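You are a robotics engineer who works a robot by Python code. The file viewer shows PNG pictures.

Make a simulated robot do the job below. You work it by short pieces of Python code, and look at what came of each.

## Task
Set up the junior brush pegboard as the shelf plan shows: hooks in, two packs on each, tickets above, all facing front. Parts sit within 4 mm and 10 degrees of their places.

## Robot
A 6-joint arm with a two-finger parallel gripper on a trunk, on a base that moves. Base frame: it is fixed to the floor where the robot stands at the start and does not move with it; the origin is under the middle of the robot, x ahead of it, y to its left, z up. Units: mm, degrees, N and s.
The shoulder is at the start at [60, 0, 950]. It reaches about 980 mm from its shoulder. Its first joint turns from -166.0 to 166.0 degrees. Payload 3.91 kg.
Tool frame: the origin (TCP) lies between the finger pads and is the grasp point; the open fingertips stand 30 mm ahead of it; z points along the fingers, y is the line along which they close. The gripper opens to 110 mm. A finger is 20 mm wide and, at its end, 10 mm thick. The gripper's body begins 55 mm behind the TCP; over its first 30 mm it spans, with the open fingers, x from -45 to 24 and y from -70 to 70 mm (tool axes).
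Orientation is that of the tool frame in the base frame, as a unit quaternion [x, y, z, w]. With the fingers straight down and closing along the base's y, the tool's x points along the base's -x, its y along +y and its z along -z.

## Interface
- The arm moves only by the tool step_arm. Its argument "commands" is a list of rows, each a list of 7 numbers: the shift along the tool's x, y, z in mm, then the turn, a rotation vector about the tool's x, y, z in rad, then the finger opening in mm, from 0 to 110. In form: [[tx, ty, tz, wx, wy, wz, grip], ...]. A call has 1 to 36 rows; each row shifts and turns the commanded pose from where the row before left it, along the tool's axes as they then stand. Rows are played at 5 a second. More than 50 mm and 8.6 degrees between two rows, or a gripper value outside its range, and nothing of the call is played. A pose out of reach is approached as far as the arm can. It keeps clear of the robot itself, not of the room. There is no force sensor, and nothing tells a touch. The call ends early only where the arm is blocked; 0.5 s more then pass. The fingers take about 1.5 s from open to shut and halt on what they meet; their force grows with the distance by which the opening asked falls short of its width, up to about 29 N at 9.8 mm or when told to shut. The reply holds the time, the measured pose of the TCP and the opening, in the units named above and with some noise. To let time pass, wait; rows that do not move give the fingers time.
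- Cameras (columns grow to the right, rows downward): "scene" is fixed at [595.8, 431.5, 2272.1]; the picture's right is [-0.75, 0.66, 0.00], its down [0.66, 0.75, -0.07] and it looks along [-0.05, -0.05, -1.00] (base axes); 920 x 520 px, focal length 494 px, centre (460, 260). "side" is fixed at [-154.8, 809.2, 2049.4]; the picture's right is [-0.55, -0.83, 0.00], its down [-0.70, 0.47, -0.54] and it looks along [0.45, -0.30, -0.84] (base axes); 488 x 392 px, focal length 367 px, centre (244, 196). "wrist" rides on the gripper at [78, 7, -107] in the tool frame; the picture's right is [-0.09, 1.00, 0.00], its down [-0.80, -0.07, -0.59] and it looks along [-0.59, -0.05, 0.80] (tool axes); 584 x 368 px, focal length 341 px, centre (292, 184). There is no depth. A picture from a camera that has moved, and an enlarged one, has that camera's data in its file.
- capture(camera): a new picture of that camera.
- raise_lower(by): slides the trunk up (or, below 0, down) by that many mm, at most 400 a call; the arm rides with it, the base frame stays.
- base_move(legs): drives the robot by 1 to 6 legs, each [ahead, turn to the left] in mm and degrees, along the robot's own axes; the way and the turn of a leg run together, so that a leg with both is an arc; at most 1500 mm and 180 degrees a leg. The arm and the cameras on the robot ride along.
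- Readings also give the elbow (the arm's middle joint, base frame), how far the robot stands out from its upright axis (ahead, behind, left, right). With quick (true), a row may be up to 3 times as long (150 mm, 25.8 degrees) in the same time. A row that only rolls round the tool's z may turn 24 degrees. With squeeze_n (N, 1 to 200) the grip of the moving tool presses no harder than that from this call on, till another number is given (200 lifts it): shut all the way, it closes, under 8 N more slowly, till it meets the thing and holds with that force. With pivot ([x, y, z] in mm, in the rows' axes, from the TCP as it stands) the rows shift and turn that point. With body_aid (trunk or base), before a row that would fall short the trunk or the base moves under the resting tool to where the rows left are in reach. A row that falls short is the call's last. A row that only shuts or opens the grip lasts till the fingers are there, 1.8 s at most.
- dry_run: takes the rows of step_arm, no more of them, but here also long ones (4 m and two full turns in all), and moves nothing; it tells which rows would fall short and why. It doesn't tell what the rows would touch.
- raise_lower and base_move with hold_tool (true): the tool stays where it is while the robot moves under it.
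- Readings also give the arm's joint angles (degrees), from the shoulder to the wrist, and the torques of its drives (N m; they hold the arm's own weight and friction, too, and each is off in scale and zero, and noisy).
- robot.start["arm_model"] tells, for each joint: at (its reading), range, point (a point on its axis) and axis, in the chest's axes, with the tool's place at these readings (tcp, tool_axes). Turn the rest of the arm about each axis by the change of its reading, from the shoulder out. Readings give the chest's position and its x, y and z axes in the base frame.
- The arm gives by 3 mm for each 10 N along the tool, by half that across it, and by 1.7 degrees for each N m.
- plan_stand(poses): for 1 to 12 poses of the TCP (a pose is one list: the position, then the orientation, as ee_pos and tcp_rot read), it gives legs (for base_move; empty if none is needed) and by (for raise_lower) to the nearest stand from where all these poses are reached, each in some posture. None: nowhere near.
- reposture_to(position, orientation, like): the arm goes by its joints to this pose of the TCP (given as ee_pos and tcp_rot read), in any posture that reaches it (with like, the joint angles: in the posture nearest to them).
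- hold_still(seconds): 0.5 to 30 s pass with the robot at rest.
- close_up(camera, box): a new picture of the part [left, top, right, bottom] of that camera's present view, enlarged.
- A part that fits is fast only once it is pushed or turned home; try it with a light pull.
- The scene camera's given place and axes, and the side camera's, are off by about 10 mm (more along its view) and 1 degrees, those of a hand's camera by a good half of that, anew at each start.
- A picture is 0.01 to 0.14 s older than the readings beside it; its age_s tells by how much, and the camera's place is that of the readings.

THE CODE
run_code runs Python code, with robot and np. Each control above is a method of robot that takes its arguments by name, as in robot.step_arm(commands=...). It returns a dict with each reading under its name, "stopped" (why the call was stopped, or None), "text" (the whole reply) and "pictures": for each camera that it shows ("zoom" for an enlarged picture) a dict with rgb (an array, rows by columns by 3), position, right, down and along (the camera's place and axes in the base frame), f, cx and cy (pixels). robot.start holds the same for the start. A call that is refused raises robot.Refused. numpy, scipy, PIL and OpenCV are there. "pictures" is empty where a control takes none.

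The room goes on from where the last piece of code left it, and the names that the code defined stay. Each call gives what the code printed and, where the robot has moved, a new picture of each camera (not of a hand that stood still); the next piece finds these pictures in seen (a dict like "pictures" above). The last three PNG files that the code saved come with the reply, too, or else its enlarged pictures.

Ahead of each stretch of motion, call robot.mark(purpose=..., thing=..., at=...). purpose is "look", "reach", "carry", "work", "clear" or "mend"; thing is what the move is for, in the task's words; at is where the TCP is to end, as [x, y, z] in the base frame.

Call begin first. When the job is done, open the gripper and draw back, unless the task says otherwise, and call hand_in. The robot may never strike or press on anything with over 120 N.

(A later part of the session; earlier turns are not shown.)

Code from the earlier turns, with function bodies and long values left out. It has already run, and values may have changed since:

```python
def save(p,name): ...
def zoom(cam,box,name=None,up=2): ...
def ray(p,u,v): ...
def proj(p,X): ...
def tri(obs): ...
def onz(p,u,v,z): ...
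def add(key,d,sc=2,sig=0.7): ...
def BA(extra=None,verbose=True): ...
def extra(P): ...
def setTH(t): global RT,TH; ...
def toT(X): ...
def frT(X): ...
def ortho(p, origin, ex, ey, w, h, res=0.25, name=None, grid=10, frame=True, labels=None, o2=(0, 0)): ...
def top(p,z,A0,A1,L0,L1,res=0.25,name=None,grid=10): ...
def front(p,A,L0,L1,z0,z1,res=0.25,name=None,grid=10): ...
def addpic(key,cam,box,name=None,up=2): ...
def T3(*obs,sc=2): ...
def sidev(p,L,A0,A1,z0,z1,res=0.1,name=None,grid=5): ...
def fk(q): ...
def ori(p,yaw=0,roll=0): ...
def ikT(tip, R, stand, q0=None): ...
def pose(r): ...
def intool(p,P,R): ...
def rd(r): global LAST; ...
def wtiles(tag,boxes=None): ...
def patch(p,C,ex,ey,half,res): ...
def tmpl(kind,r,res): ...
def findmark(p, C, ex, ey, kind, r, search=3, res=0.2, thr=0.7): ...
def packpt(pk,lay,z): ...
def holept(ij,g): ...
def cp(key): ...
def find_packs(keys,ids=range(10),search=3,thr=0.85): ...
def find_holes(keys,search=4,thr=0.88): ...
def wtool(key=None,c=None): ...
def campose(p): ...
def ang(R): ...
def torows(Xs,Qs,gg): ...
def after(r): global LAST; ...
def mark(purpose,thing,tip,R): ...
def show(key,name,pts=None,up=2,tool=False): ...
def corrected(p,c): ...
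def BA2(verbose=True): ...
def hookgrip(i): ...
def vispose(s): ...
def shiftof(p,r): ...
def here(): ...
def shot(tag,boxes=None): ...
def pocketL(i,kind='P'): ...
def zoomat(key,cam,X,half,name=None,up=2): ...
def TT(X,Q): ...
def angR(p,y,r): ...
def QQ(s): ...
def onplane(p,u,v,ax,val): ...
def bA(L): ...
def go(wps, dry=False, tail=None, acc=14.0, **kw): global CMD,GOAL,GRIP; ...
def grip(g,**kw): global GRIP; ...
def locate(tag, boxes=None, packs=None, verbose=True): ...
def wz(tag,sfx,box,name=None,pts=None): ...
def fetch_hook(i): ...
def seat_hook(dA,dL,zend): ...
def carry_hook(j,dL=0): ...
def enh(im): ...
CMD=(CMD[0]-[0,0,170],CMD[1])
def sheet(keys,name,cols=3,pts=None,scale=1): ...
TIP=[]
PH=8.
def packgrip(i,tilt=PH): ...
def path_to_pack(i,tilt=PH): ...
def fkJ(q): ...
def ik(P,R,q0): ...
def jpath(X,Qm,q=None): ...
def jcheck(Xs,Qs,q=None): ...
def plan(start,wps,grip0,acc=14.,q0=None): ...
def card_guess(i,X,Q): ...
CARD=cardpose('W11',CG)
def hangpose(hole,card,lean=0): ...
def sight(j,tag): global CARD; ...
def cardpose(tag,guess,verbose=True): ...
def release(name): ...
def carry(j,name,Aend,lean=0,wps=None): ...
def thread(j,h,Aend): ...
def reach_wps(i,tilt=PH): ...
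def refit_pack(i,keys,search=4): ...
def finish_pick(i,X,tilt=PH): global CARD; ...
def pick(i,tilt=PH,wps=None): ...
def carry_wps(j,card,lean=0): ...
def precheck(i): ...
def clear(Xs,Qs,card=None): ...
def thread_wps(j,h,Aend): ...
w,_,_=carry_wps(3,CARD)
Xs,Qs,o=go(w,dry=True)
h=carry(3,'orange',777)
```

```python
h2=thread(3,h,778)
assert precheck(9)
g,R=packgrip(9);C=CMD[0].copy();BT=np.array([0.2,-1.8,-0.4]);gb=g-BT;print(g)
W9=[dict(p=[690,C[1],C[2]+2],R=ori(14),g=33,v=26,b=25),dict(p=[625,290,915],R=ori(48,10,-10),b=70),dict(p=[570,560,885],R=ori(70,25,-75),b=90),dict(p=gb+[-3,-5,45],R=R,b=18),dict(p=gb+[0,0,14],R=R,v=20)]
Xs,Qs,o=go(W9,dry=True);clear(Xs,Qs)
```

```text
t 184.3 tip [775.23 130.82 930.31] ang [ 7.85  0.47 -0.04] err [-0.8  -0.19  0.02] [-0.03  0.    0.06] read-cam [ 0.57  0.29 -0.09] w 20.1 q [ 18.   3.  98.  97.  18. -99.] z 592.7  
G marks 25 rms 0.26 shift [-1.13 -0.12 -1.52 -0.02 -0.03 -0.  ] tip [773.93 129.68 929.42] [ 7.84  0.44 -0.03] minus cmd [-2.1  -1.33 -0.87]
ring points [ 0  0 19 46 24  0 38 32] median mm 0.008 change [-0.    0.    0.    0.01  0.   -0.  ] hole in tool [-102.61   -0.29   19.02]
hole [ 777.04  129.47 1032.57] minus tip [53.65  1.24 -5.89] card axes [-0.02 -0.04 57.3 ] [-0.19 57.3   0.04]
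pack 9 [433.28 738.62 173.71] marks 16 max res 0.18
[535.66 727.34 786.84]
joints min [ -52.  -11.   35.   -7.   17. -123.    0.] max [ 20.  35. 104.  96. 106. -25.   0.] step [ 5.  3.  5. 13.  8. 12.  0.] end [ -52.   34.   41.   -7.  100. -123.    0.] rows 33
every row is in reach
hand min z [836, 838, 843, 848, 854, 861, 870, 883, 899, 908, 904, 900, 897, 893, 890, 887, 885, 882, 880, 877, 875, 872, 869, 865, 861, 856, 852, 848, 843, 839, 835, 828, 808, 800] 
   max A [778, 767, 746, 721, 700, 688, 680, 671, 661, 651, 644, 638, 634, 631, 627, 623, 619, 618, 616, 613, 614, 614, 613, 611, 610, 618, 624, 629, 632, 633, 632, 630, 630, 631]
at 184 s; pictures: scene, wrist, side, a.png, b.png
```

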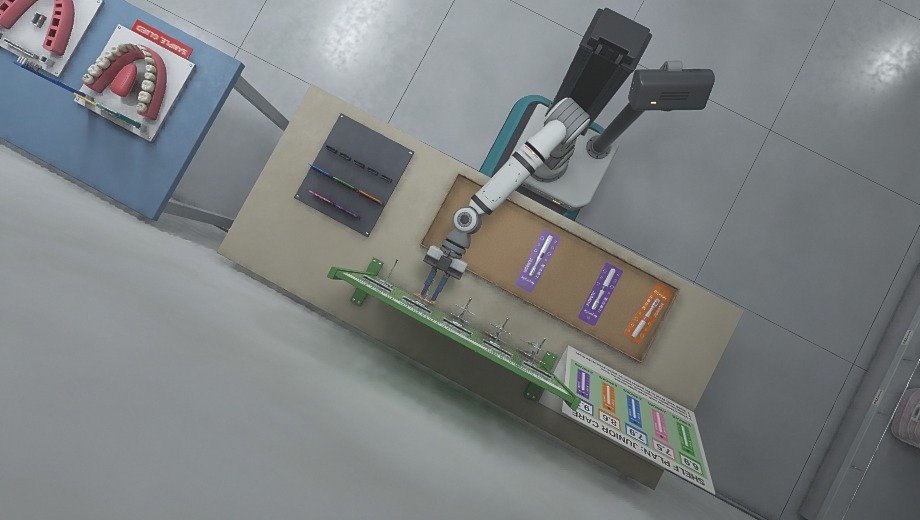

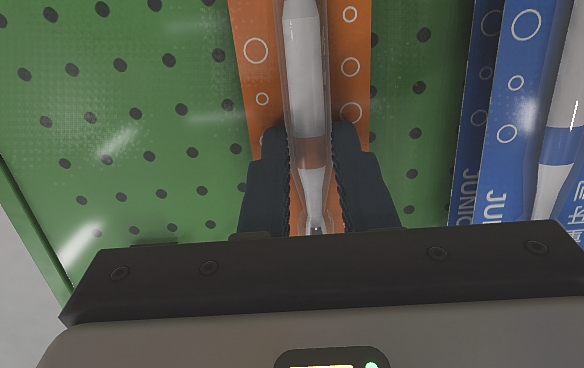

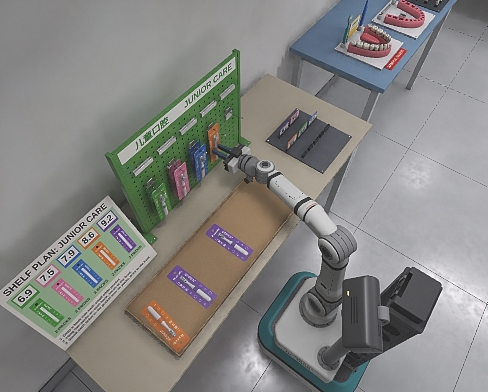

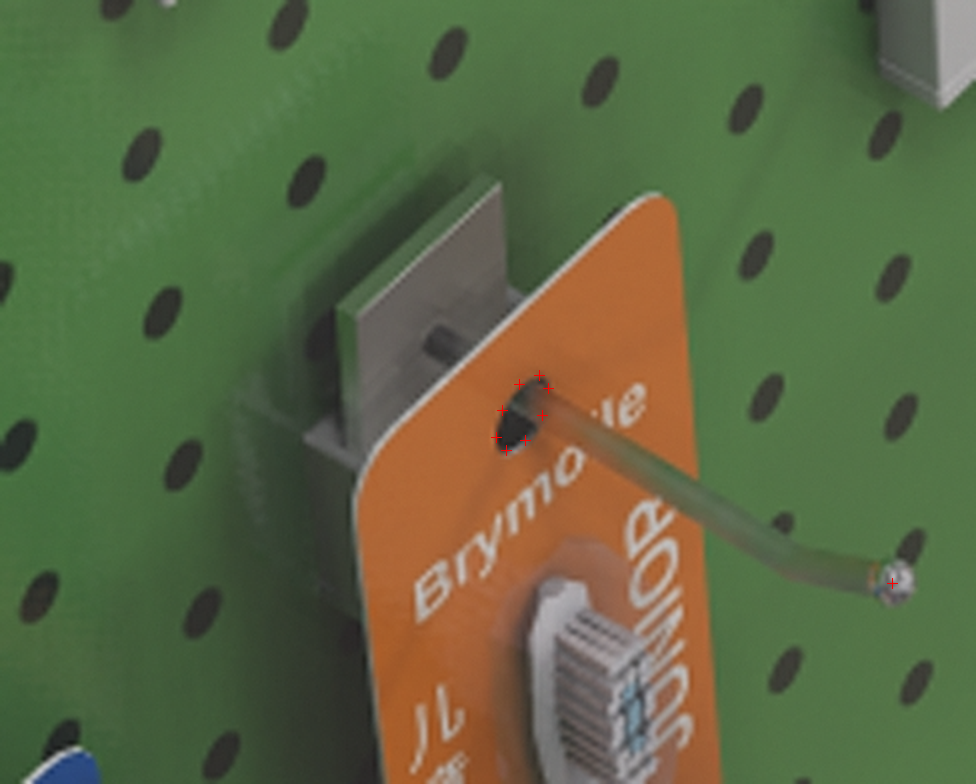

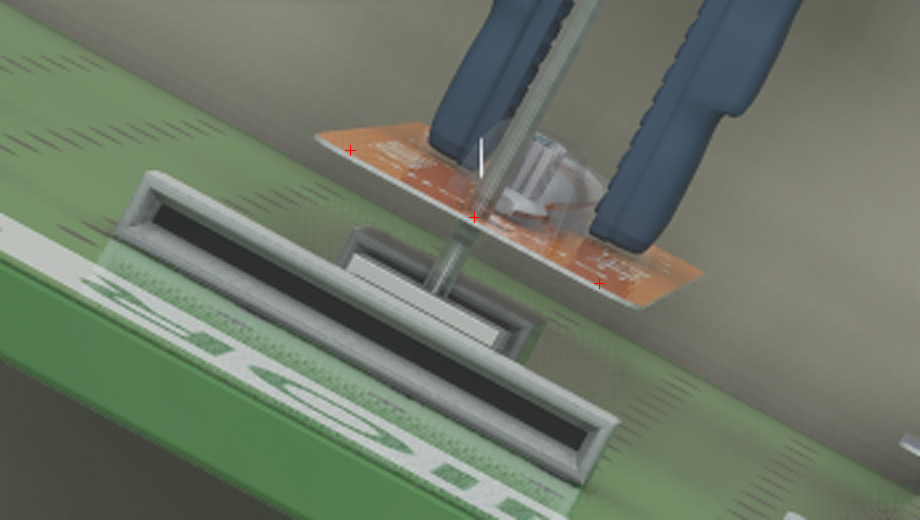

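```python
release('orange');pick(9,PH,W9)
BH=np.array([-2.0,-1.9,-1.0])
g,R=CMD;pre,RH=hangpose(TIP[3]+[-12,0,0.4],CARD);pre=pre-BH
WC=[dict(p=g+[0,0,42],R=R,g=0,v=18,b=15),dict(p=[560,560,890],R=ori(70,25,-75),b=90),dict(p=[598,290,912],R=ori(48,10,-10),b=70),dict(p=pre+[-30,0,0],R=RH,b=22),dict(p=pre,R=RH,v=14)]
Xs,Qs,o=go(WC,dry=True);clear(Xs,Qs,CARD)
```

```text
t 185.1 tip [775.07 130.87 930.19] ang [ 7.84  0.46 -0.04] err [-0.96 -0.14 -0.11] [-0.03 -0.    0.05] read-cam [ 0.53  0.4  -0.11] w 31.1 q [  18.    2.   98.   97.   18. -100.] z 592.8  
t 192.4 tip [534.64 726.46 801.35] ang [ 98.15 173.54   0.25] err [-0.81 -2.67  0.11] [-0.26 -0.13 -0.17] read-cam [ 0.36 -0.05 -0.05] w 32.9 q [ -52.   34.   40.   -7.  101. -123.] z 588.7  
A9 marks 6 rms 0.22 shift [-0.61 -1.19 -0.98 -0.    0.    0.02] tip [536.24 726.74 801.66] [ 98.15 173.52   0.26] minus cmd [ 0.78 -2.4   0.42]
pack 9 [433.24 738.46 173.78] marks 8 max res 0.05
t 193.3 tip [534.25 727.   787.04] ang [ 98.14 174.     0.11] err [-0.6  -2.69  0.62] [-0.12 -0.13  0.22] read-cam [ 0.21  0.55 -0.23] w 29.1 q [ -52.   32.   46.   -7.   98. -123.] z 588.8  
t 194.8 tip [534.45 726.97 787.04] ang [ 98.13 173.99   0.04] err [-0.4  -2.72  0.63] [-0.06 -0.12  0.21] read-cam [ 0.21  0.57 -0.24] w 20.2 q [ -52.   32.   46.   -7.   98. -123.] z 588.7  
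ring points [ 0  0 21 44 24  0 39 30] median mm 0.008 change [ 0.39 -0.14  0.3  -0.09 -0.13 -0.28] hole in tool [-101.98   -0.65   18.59]
joints min [ -52.  -14.   30.   -7.   20. -124.    0.] max [ 21.  38. 108.  91. 108. -25.   0.] step [ 5.  4.  6. 14.  8. 12.  0.] end [ 20.  -6. 105.  91.  20. -94.   0.] rows 33
every row is in reach
hand min z [785, 796, 811, 827, 833, 838, 843, 848, 853, 859, 864, 869, 872, 876, 879, 881, 883, 885, 887, 889, 891, 893, 896, 899, 903, 906, 891, 876, 865, 857, 850, 846, 844, 844] 
   max A [631, 631, 631, 631, 633, 633, 630, 626, 620, 612, 602, 604, 604, 604, 602, 601, 602, 603, 602, 605, 607, 609, 611, 615, 621, 630, 641, 652, 662, 669, 676, 686, 703, 712]
pack min z [782, 793, 808, 824, 830, 834, 838, 842, 845, 848, 851, 853, 855, 856, 856, 855, 854, 852, 851, 850, 849, 849, 849, 850, 850, 851, 853, 855, 858, 860, 863, 865, 866, 866] 
   max A [609, 609, 609, 611, 614, 617, 619, 620, 620, 619, 617, 614, 610, 606, 602, 598, 607, 621, 633, 645, 655, 663, 671, 676, 681, 684, 685, 686, 686, 685, 685, 691, 706, 714]
at 195 s; pictures: scene, wrist, side, c.png
```

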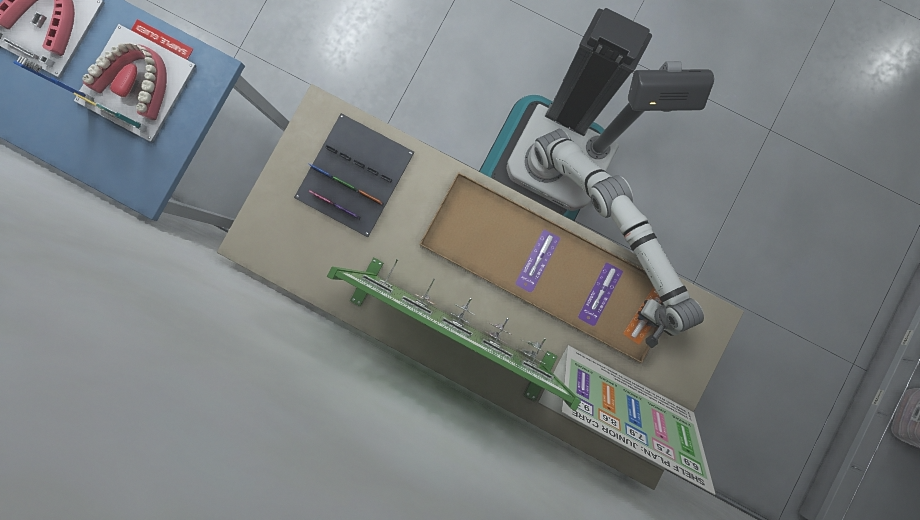

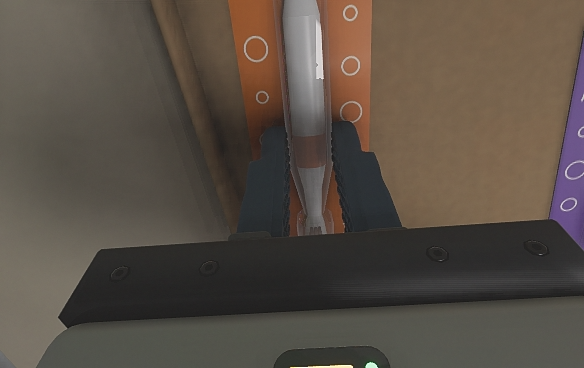

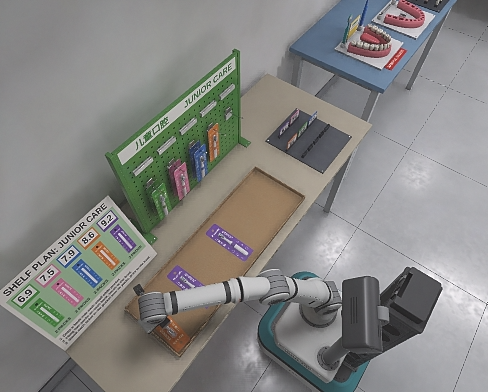

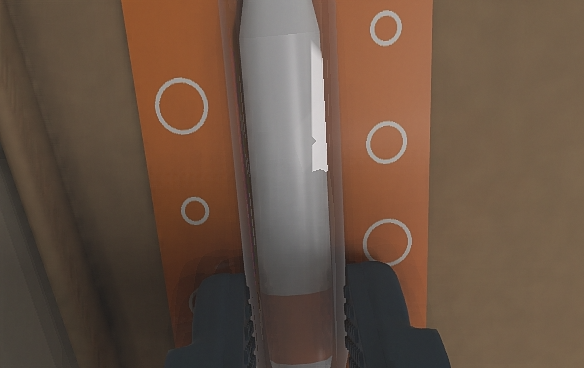

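```python
h=carry(3,'orange',754,wps=WC)
```

```text
t 201.8 tip [708.97 129.48 936.5 ] ang [ 8.1   0.08 -0.58] err [-1.29 -0.79 -0.79] [-0.3  -0.03 -0.01] read-cam [ 0.49 -0.08 -0.02] w 20.2 q [ 20.  -6. 106.  92.  20. -95.] z 588.7  
G marks 32 rms 0.29 shift [-0.62 -0.57 -0.79 -0.01 -0.07 -0.06] tip [708.55 128.72 935.57] [ 8.1  -0.01 -0.6 ] minus cmd [-1.71 -1.55 -1.73]
ring points [ 0  0 19 44 24  0 38 30] median mm 0.008 change [-0.04 -0.    0.01 -0.01 -0.08  0.07] hole in tool [-102.     -0.53   18.45]
hole [ 711.49  129.27 1038.17] minus tip [-11.91   1.03  -0.29] card axes [-0.12  0.39 57.3 ] [ 0.12 57.3  -0.39]
at 202 s; pictures: scene, wrist, side, a.png, b.png
```

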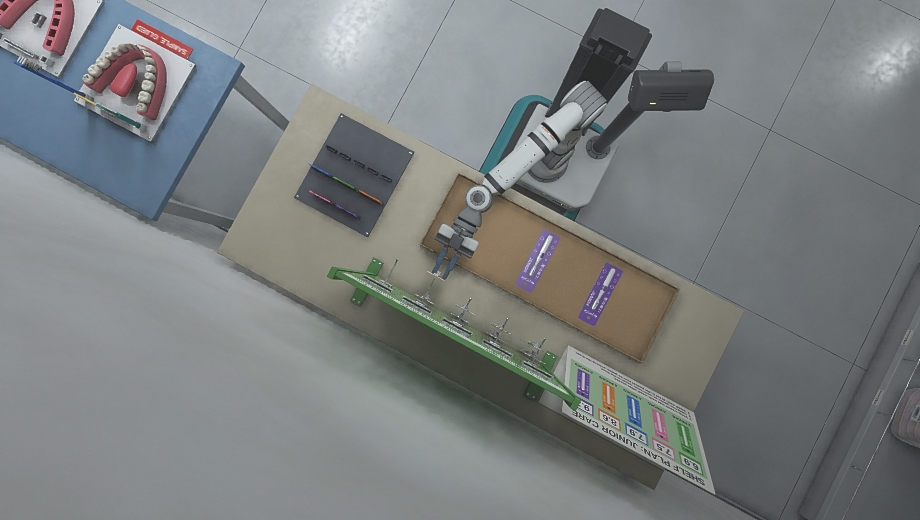

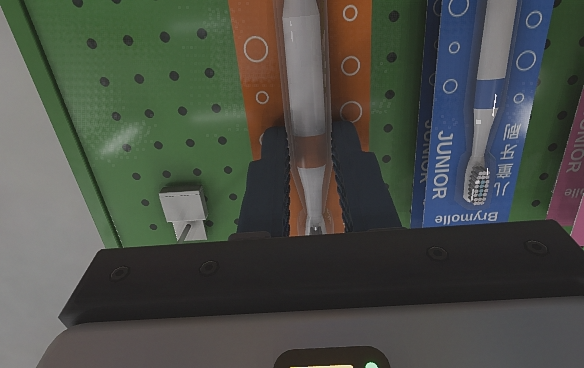

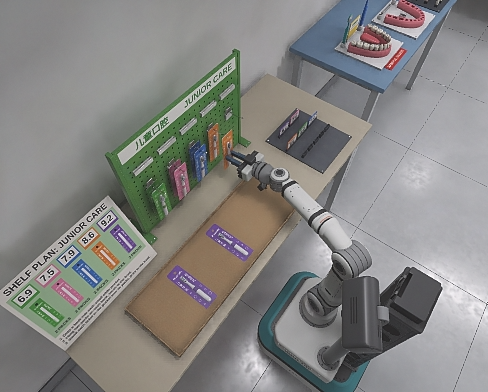

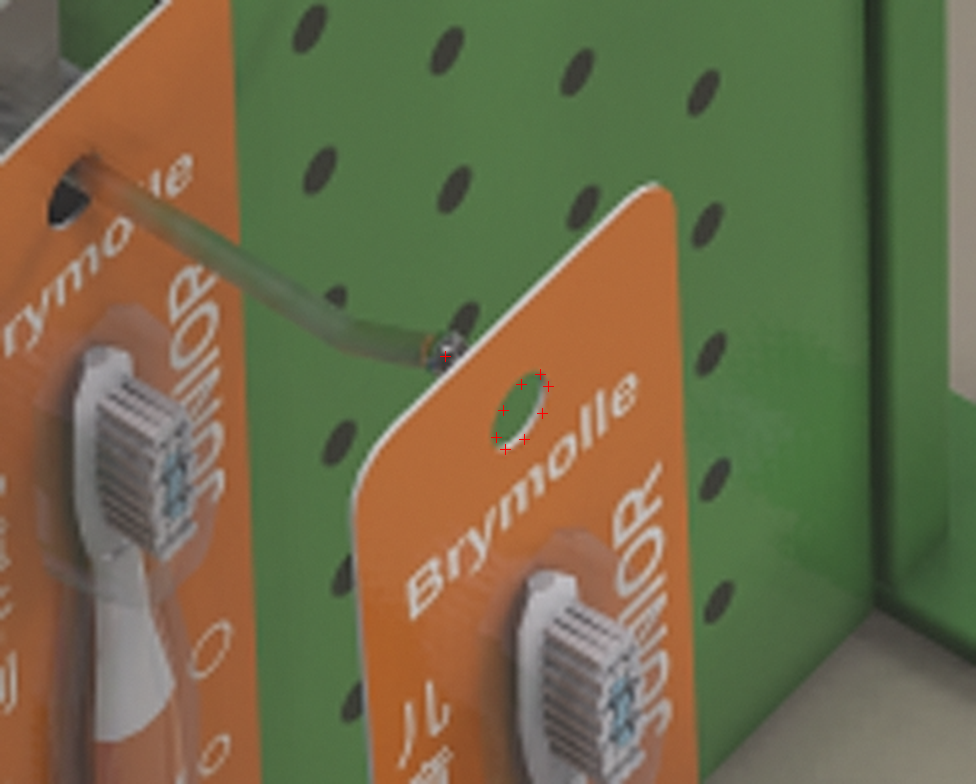

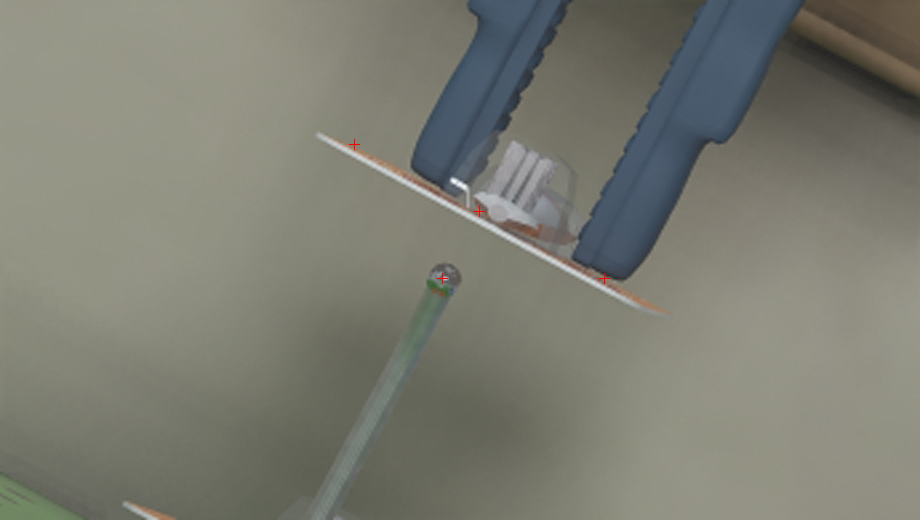

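```python
h2=thread(3,h,754)
BT=np.array([0.2,-2.0,-0.3]);assert precheck(7)
Xs,Qs,o=go(reach_wps(7),dry=True);clear(Xs,Qs)
```

```text
t 203.8 tip [750.2  127.53 929.67] ang [ 8.12  0.02 -0.51] err [-1.57 -1.77 -0.76] [-0.22 -0.01 -0.07] read-cam [-0.08  0.32  0.02] w 20.2 q [ 19.  -1. 101.  95.  18. -98.] z 588.7  
G marks 31 rms 0.19 shift [-0.91 -0.75 -0.13 -0.01 -0.01 -0.09] tip [750.44 126.64 928.87] [ 8.12 -0.03 -0.58] minus cmd [-1.34 -2.66 -1.55]
ring points [ 0  0 19 44 24  0 38 30] median mm 0.007 change [ 0.   -0.    0.    0.    0.    0.01] hole in tool [-102.     -0.52   18.46]
hole [ 753.41  127.16 1031.48] minus tip [30.02 -1.08 -6.98] card axes [-0.09  0.37 57.3 ] [ 0.13 57.3  -0.37]
pack 7 [608.88 576.6   -0.13] marks 16 max res 0.14
joints min [-38. -13.  61.  -9.  18. -97.   0.] max [ 21.  18. 105.  94. 106.  40.   0.] step [ 6.  5.  5. 13. 10. 14.  0.] end [-38.  17.  67.   5. 102.  40.   0.] rows 20
every row is in reach
hand min z [837, 839, 844, 849, 854, 860, 866, 873, 884, 898, 894, 887, 880, 872, 865, 858, 850, 843, 829, 808, 800] 
   max A [753, 744, 724, 702, 688, 679, 673, 665, 653, 639, 625, 611, 597, 584, 580, 577, 574, 571, 571, 569, 568]
at 204 s; pictures: scene, wrist, side, a.png, b.png
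```

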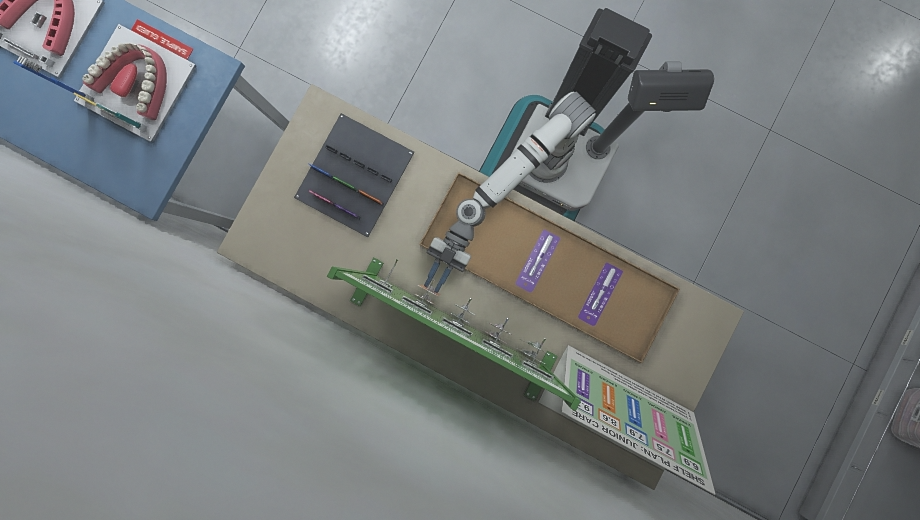

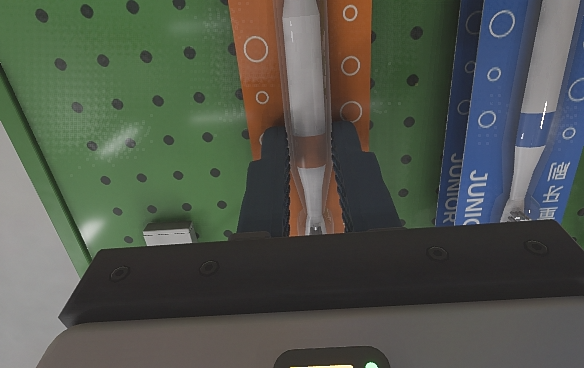

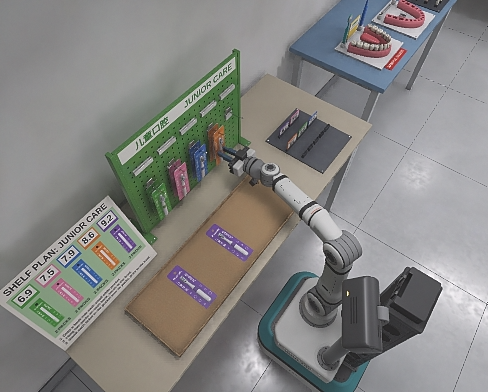

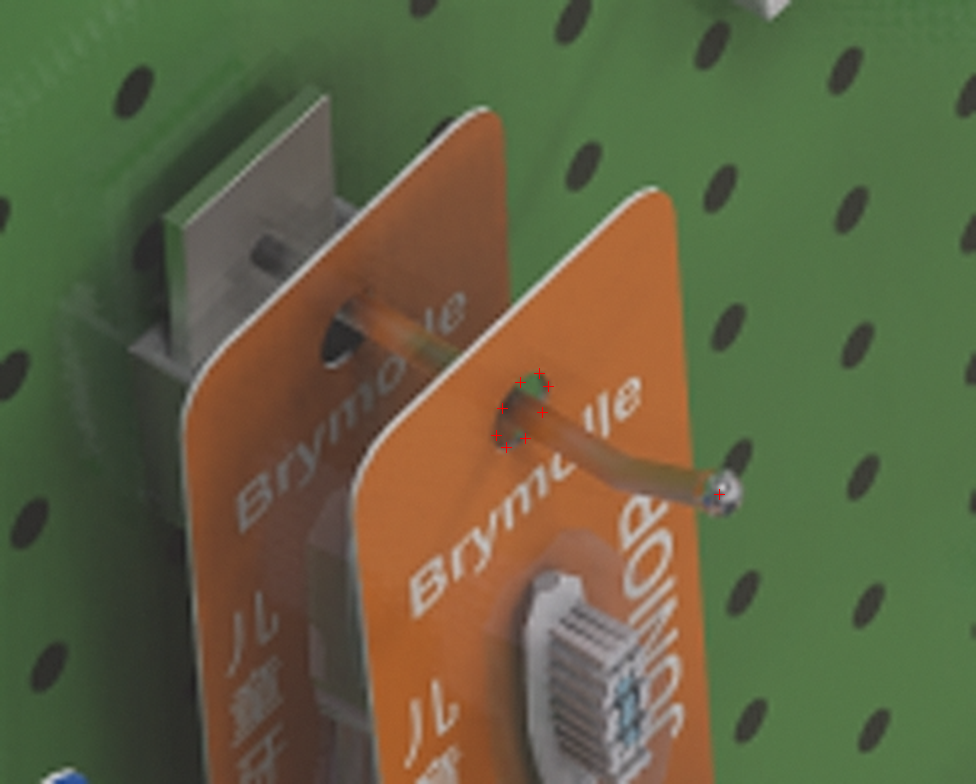

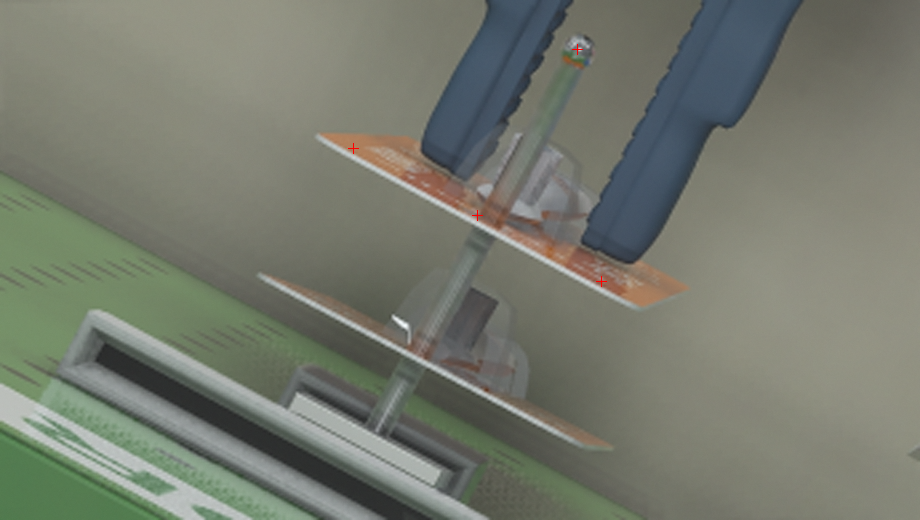

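```python
release('orange');pick(7)
BH=np.array([-1.9,-2.0,-1.3])
w,_,_=carry_wps(4,CARD);Xs,Qs,o=go(w,dry=True);clear(Xs,Qs,CARD)
```

```text
t 204.4 tip [750.28 127.43 929.56] ang [ 8.13  0.02 -0.51] err [-1.5  -1.87 -0.86] [-0.23 -0.01 -0.08] read-cam [-0.09  0.29  0.03] w 31.1 q [ 19.  -1. 101.  95.  18. -98.] z 588.7  
t 209.0 tip [505.03 578.15 800.11] ang [97.89 -0.13 -0.14] err [-0.64 -0.69 -1.03] [-0.15 -0.11  0.  ] read-cam [ 0.1   0.53 -0.14] w 32.5 q [-38.  17.  68.   5. 101.  40.] z 588.7  
A7 marks 4 rms 0.06 shift [-0.35  1.44  0.01 -0.   -0.    0.  ] tip [506.27 577.69 800.8 ] [97.89 -0.13 -0.15] minus cmd [ 0.59 -1.16 -0.34]
pack 7 [608.87 576.62  -0.13] marks 8 max res 0.02
t 210.0 tip [505.23 575.88 786.36] ang [97.76 -0.02 -0.07] err [-0.06 -2.12 -0.82] [-0.07 -0.24  0.11] read-cam [-0.5  -0.04  0.32] w 29.7 q [-38.  16.  71.   5.  99.  39.] z 588.7  
t 211.4 tip [505.22 576.08 786.47] ang [97.74 -0.01 -0.16] err [-0.07 -1.93 -0.71] [-0.16 -0.26  0.12] read-cam [-0.52 -0.07  0.31] w 20.1 q [-38.  16.  71.   5.  99.  39.] z 588.7  
ring points [ 0  0 21 44 24  0 38 31] median mm 0.008 change [ 0.37 -0.12  0.27  0.12  0.16 -0.02] hole in tool [-102.07   -0.16   19.07]
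joints min [-38. -13.  64.  -7.  32. -94.   0.] max [ 35.  18. 102.  89. 104.  40.   0.] step [ 7.  5.  5. 14.  8. 14.  0.] end [ 34.   1.  98.  89.  33. -94.   0.] rows 20
every row is in reach
hand min z [786, 797, 815, 829, 837, 844, 851, 858, 865, 872, 879, 886, 893, 892, 880, 870, 861, 853, 846, 844, 844] 
   max A [567, 567, 567, 567, 566, 568, 570, 572, 574, 584, 594, 606, 619, 632, 644, 654, 663, 672, 683, 703, 711]
pack min z [783, 793, 812, 822, 823, 824, 826, 828, 830, 832, 835, 837, 840, 844, 847, 851, 855, 860, 865, 866, 866] 
   max A [624, 624, 624, 630, 640, 649, 656, 663, 669, 674, 678, 681, 684, 686, 687, 687, 687, 687, 689, 705, 714]
at 211 s; pictures: scene, wrist, side, c.png
```

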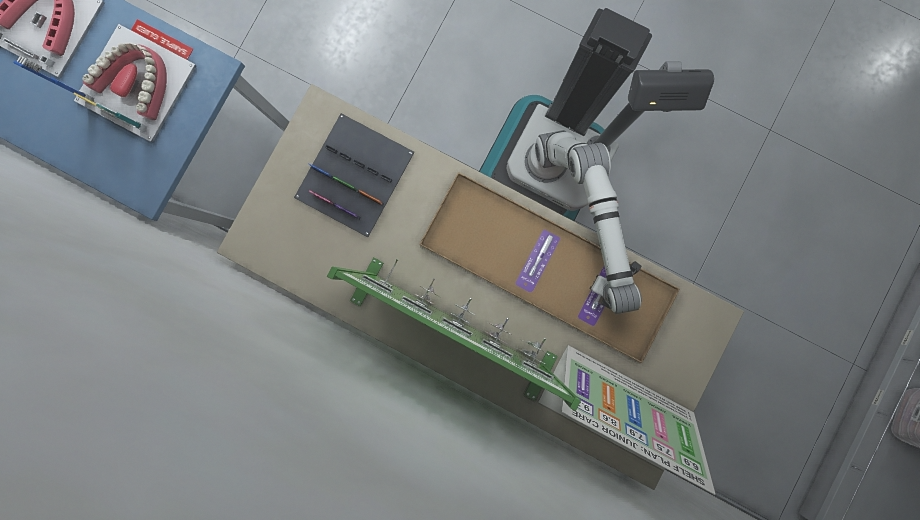

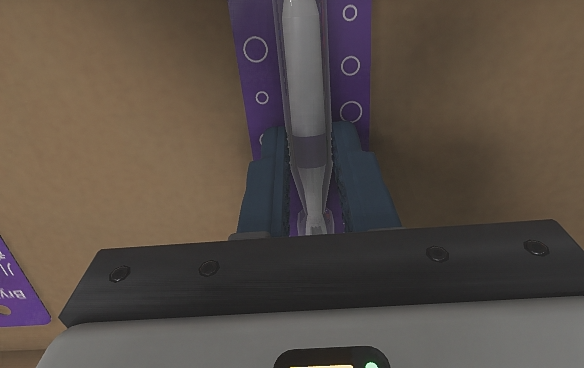

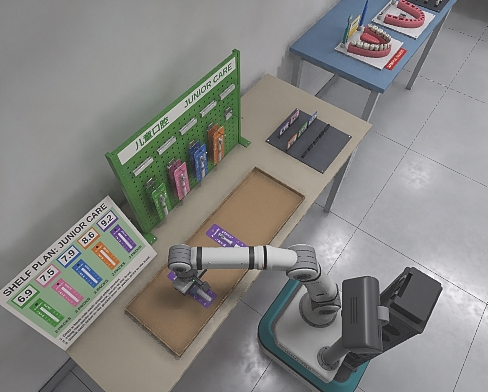

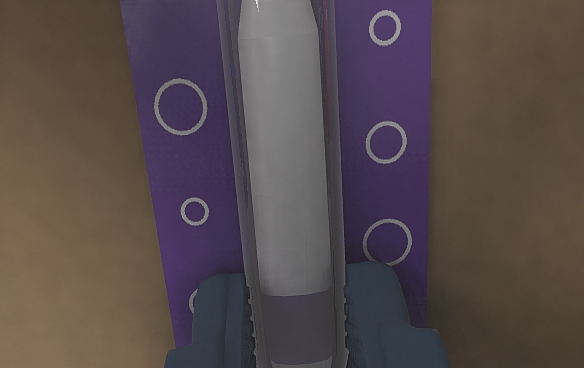

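```python
h=carry(4,'purple',777)
```

```text
t 216.1 tip [710.27  23.58 938.47] ang [ 7.94 -0.15 -0.03] err [ 0.24 -1.48  0.69] [-0.01  0.1  -0.03] read-cam [ 0.32  0.06 -0.09] w 20.1 q [ 34.   0.  98.  89.  33. -94.] z 588.7  
G marks 9 rms 0.44 shift [-1.34 -0.25 -1.76  0.   -0.02  0.01] tip [708.82  22.31 937.29] [ 7.94 -0.16 -0.01] minus cmd [-1.2  -2.75 -0.49]
ring points [ 0  0 20 44 24  0 38 31] median mm 0.009 change [-0.    0.01  0.08  0.03  0.02 -0.06] hole in tool [-102.08   -0.26   19.19]
hole [ 712.22   22.06 1039.89] minus tip [-11.01  -0.87   1.19] card axes [ 0.12 -0.07 57.3 ] [ 0.01 57.3   0.07]
at 216 s; pictures: scene, wrist, side, a.png, b.png
```

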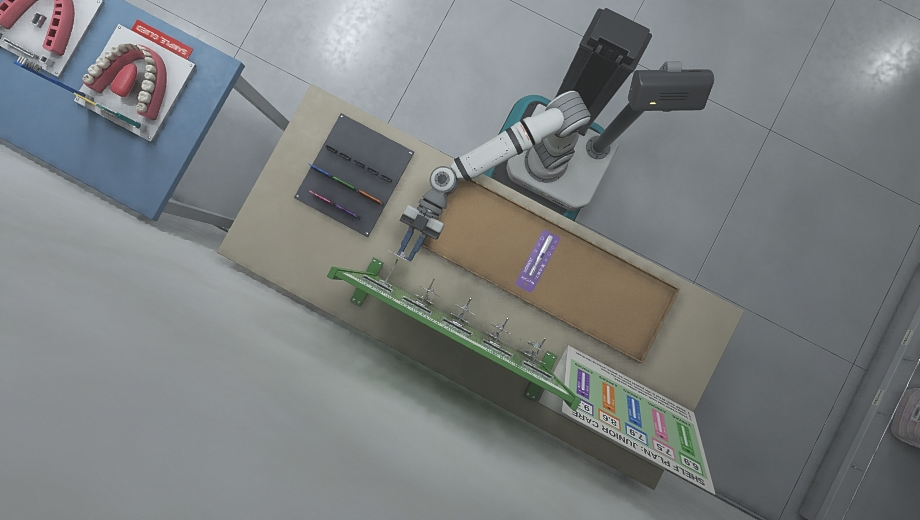

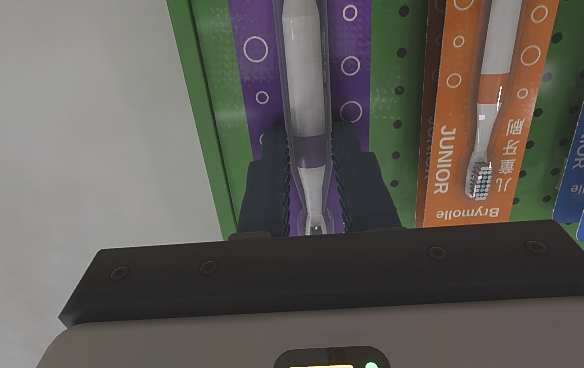

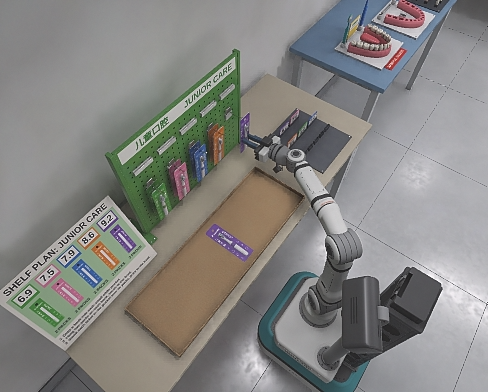

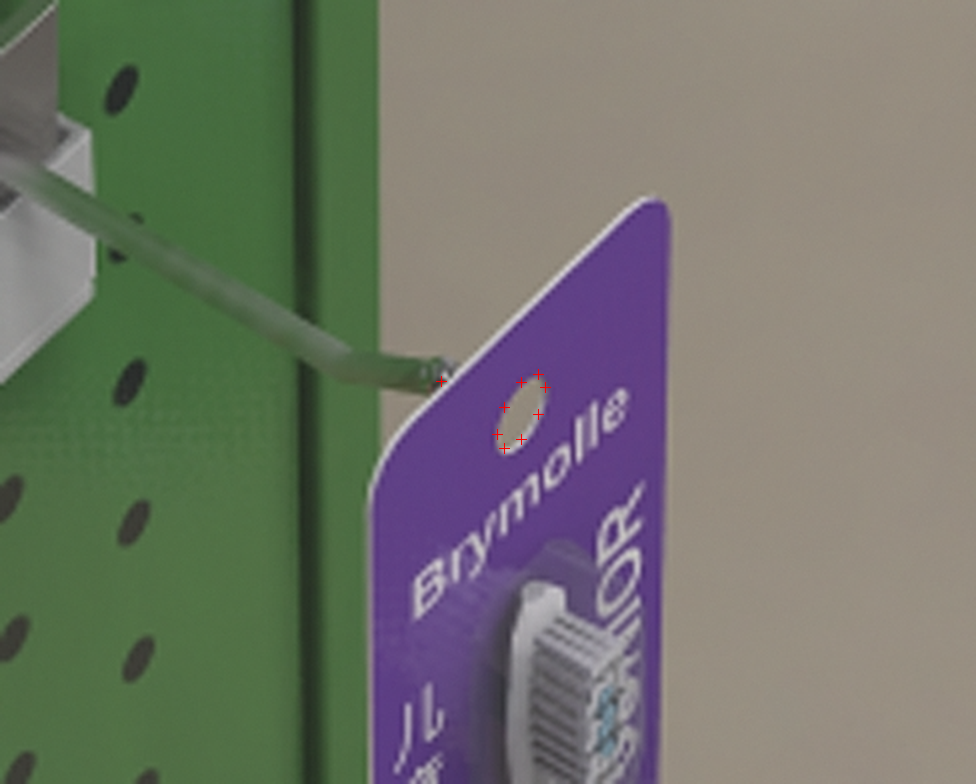

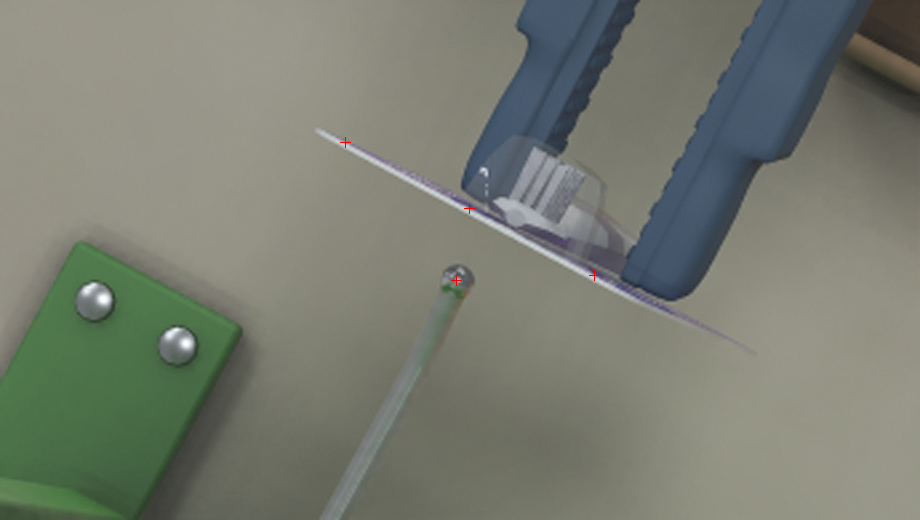

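```python
h2=thread(4,h+[0,0.7,-0.2],778)
BT=np.array([-0.5,-1.9,0]);assert precheck(4)
Xs,Qs,o=go(reach_wps(4),dry=True)
```

```text
t 219.2 tip [772.27  22.27 930.53] ang [ 7.91 -0.27 -0.06] err [-2.54 -3.08 -0.25] [-0.04  0.06 -0.15] read-cam [ 0.51 -0.05 -0.34] w 20.1 q [ 30.   8.  90.  89.  29. -93.] z 588.7  
G marks 12 rms 0.27 shift [-0.51 -1.17 -1.23  0.   -0.01  0.02] tip [771.74  21.89 928.86] [ 7.91 -0.27 -0.04] minus cmd [-3.06 -3.45 -1.92]
ring points [ 0  0 20 44 24  0 38 31] median mm 0.008 change [ 0.01 -0.   -0.01 -0.01  0.   -0.  ] hole in tool [-102.07   -0.26   19.19]
hole [ 775.08   21.68 1031.45] minus tip [51.85 -1.26 -7.25] card axes [ 0.09 -0.05 57.3 ] [ 0.13 57.3   0.05]
pack 4 [608.46 363.55  -0.12] marks 16 max res 0.1
joints min [-15.  -9.  81.  -1.  29. -93.   0.] max [ 35.   9.  98.  89. 103.  16.   0.] step [ 5.  3.  4. 14.  8. 13.  0.] end [-15.   2.  87.   2.  99.  16.   0.] rows 18
every row is in reach
at 219 s; pictures: scene, wrist, side, a.png, b.png
```

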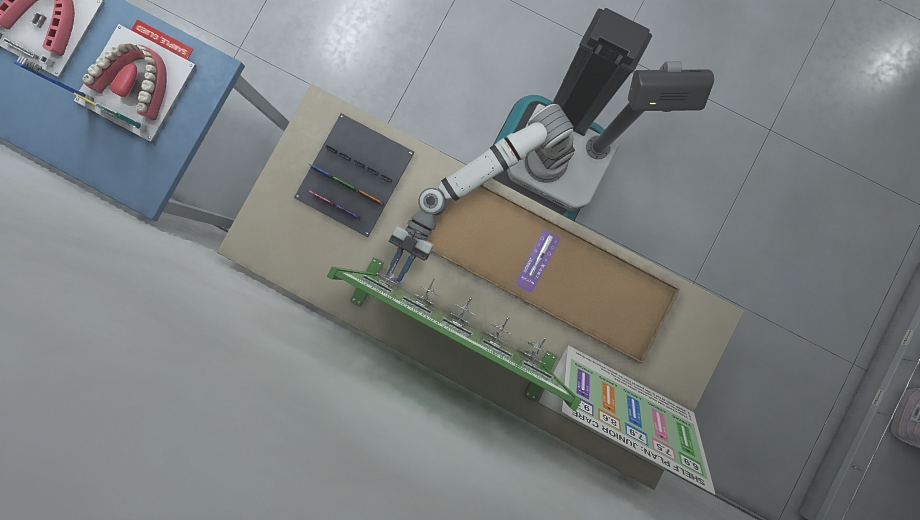

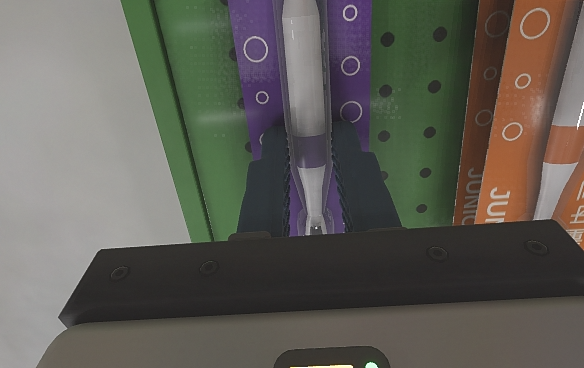

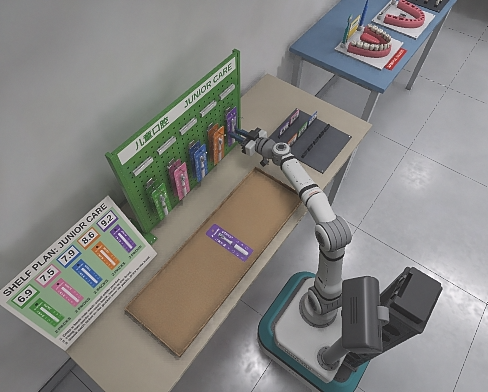

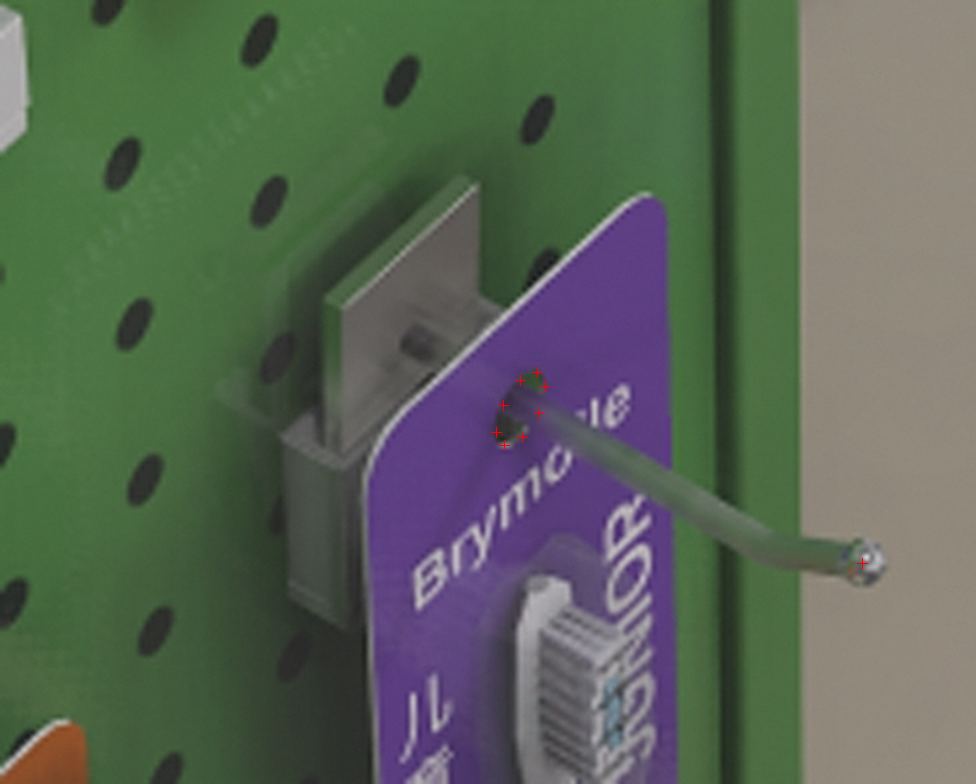

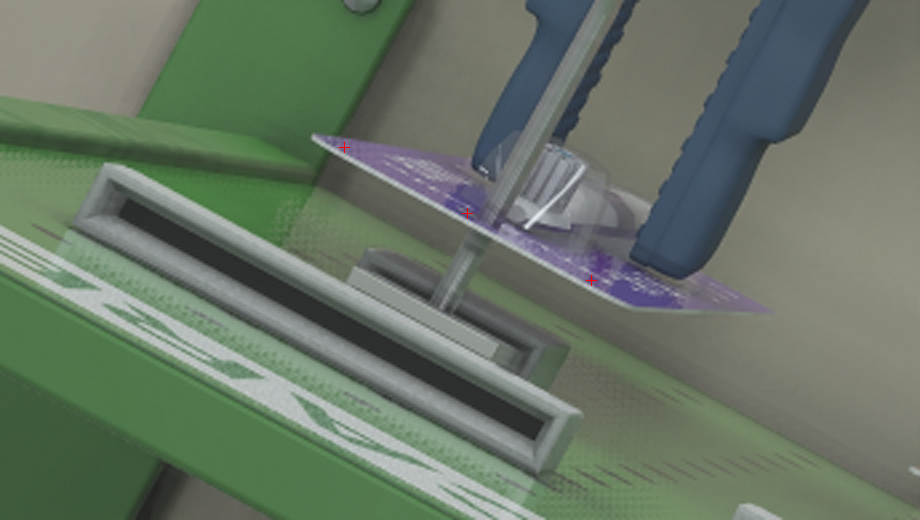

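```python
release('purple');pick(4)
```

```text
t 220.0 tip [772.3   22.26 930.22] ang [ 7.91 -0.27 -0.05] err [-2.5  -3.09 -0.55] [-0.03  0.07 -0.15] read-cam [ 0.47  0.01 -0.33] w 31.1 q [ 30.   8.  90.  89.  29. -94.] z 588.7  
t 224.3 tip [502.72 363.43 799.04] ang [98.09  0.18 -0.02] err [-3.24 -2.23 -1.8 ] [-0.02  0.09  0.3 ] read-cam [-0.34 -0.22  0.17] w 32.7 q [-15.   1.  88.   2.  99.  15.] z 588.7  
A4 marks 3 rms 0.26 shift [-0.14  1.58 -0.34 -0.   -0.    0.01] tip [503.93 363.19 800.09] [98.09  0.17 -0.02] minus cmd [-2.03 -2.48 -0.75]
pack 4 [608.44 363.89   0.03] marks 10 max res 0.02
t 225.2 tip [505.32 363.57 786.38] ang [98.11 -0.05 -0.  ] err [-2.14 -2.75 -1.21] [-0.    0.11 -0.08] read-cam [ 0.04 -0.32 -0.18] w 29.6 q [-15.   2.  90.   2.  97.  15.] z 588.7  
t 226.6 tip [505.34 363.73 786.48] ang [98.11 -0.05  0.11] err [-2.12 -2.59 -1.11] [ 0.11  0.11 -0.07] read-cam [ 0.07 -0.32 -0.18] w 19.9 q [-15.   2.  90.   2.  97.  15.] z 588.7  
ring points [ 0  0 24 42 21  0 40 28] median mm 0.008 change [ 1.2  -0.16  0.47 -0.28 -0.14 -0.17] hole in tool [-101.16   -0.48   18.75]
at 227 s; pictures: scene, wrist, side, c.png
```

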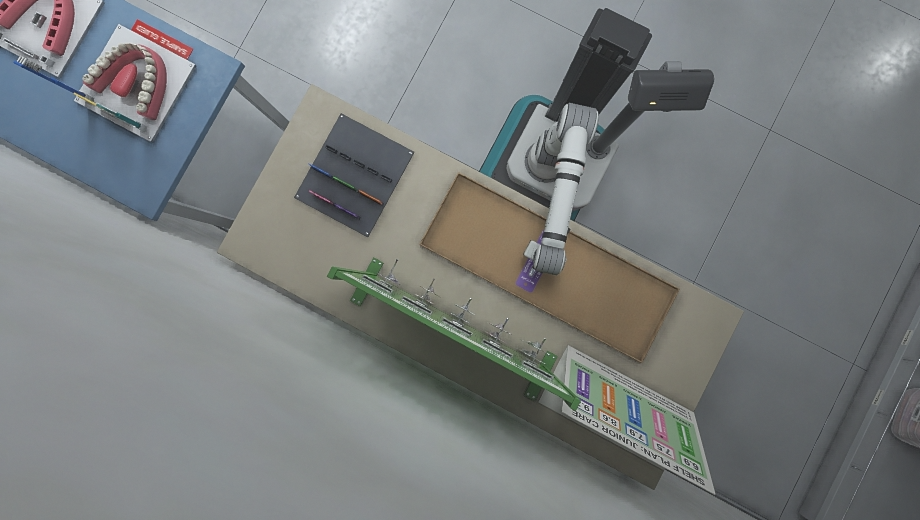

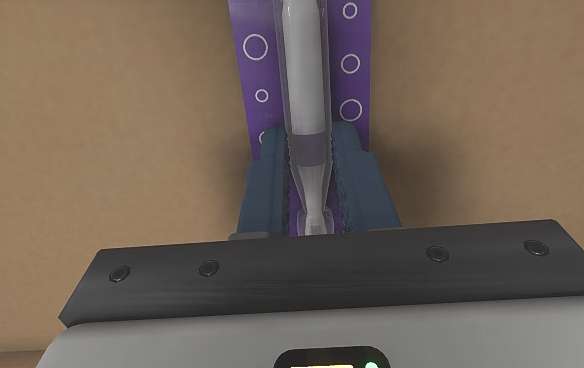

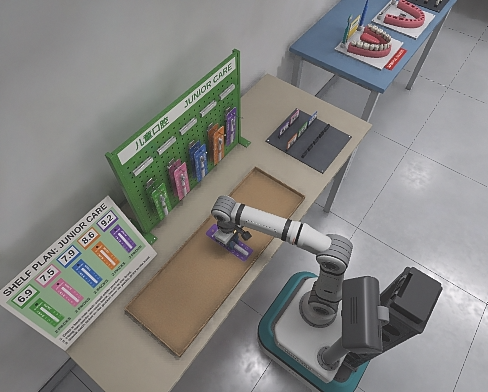

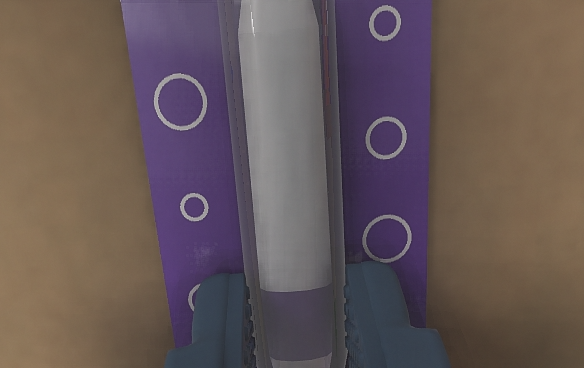

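```python
BH=np.array([-2.0,-2.7,-1.2])
h=carry(4,'purple',754)
```

```text
t 230.5 tip [709.36  23.75 936.72] ang [ 8.06  0.32 -0.22] err [-0.69 -2.03 -1.83] [-0.04 -0.08  0.04] read-cam [-0.19 -0.25 -0.49] w 19.9 q [ 34.   1.  98.  89.  34. -94.] z 588.7  
G marks 7 rms 0.42 shift [-0.71 -0.73 -0.37  0.   -0.03  0.06] tip [709.38  23.06 935.84] [ 8.06  0.33 -0.15] minus cmd [-0.67 -2.72 -2.72]
ring points [ 0  0 22 42 21  0 40 28] median mm 0.008 change [-0.04  0.02  0.05  0.16 -0.01  0.06] hole in tool [-101.2    -0.35   18.79]
hole [ 712.47   23.   1037.61] minus tip [-10.77   0.07  -1.08] card axes [-0.09  0.04 57.3 ] [-0.2  57.3  -0.04]
at 230 s; pictures: scene, wrist, side, a.png, b.png
```

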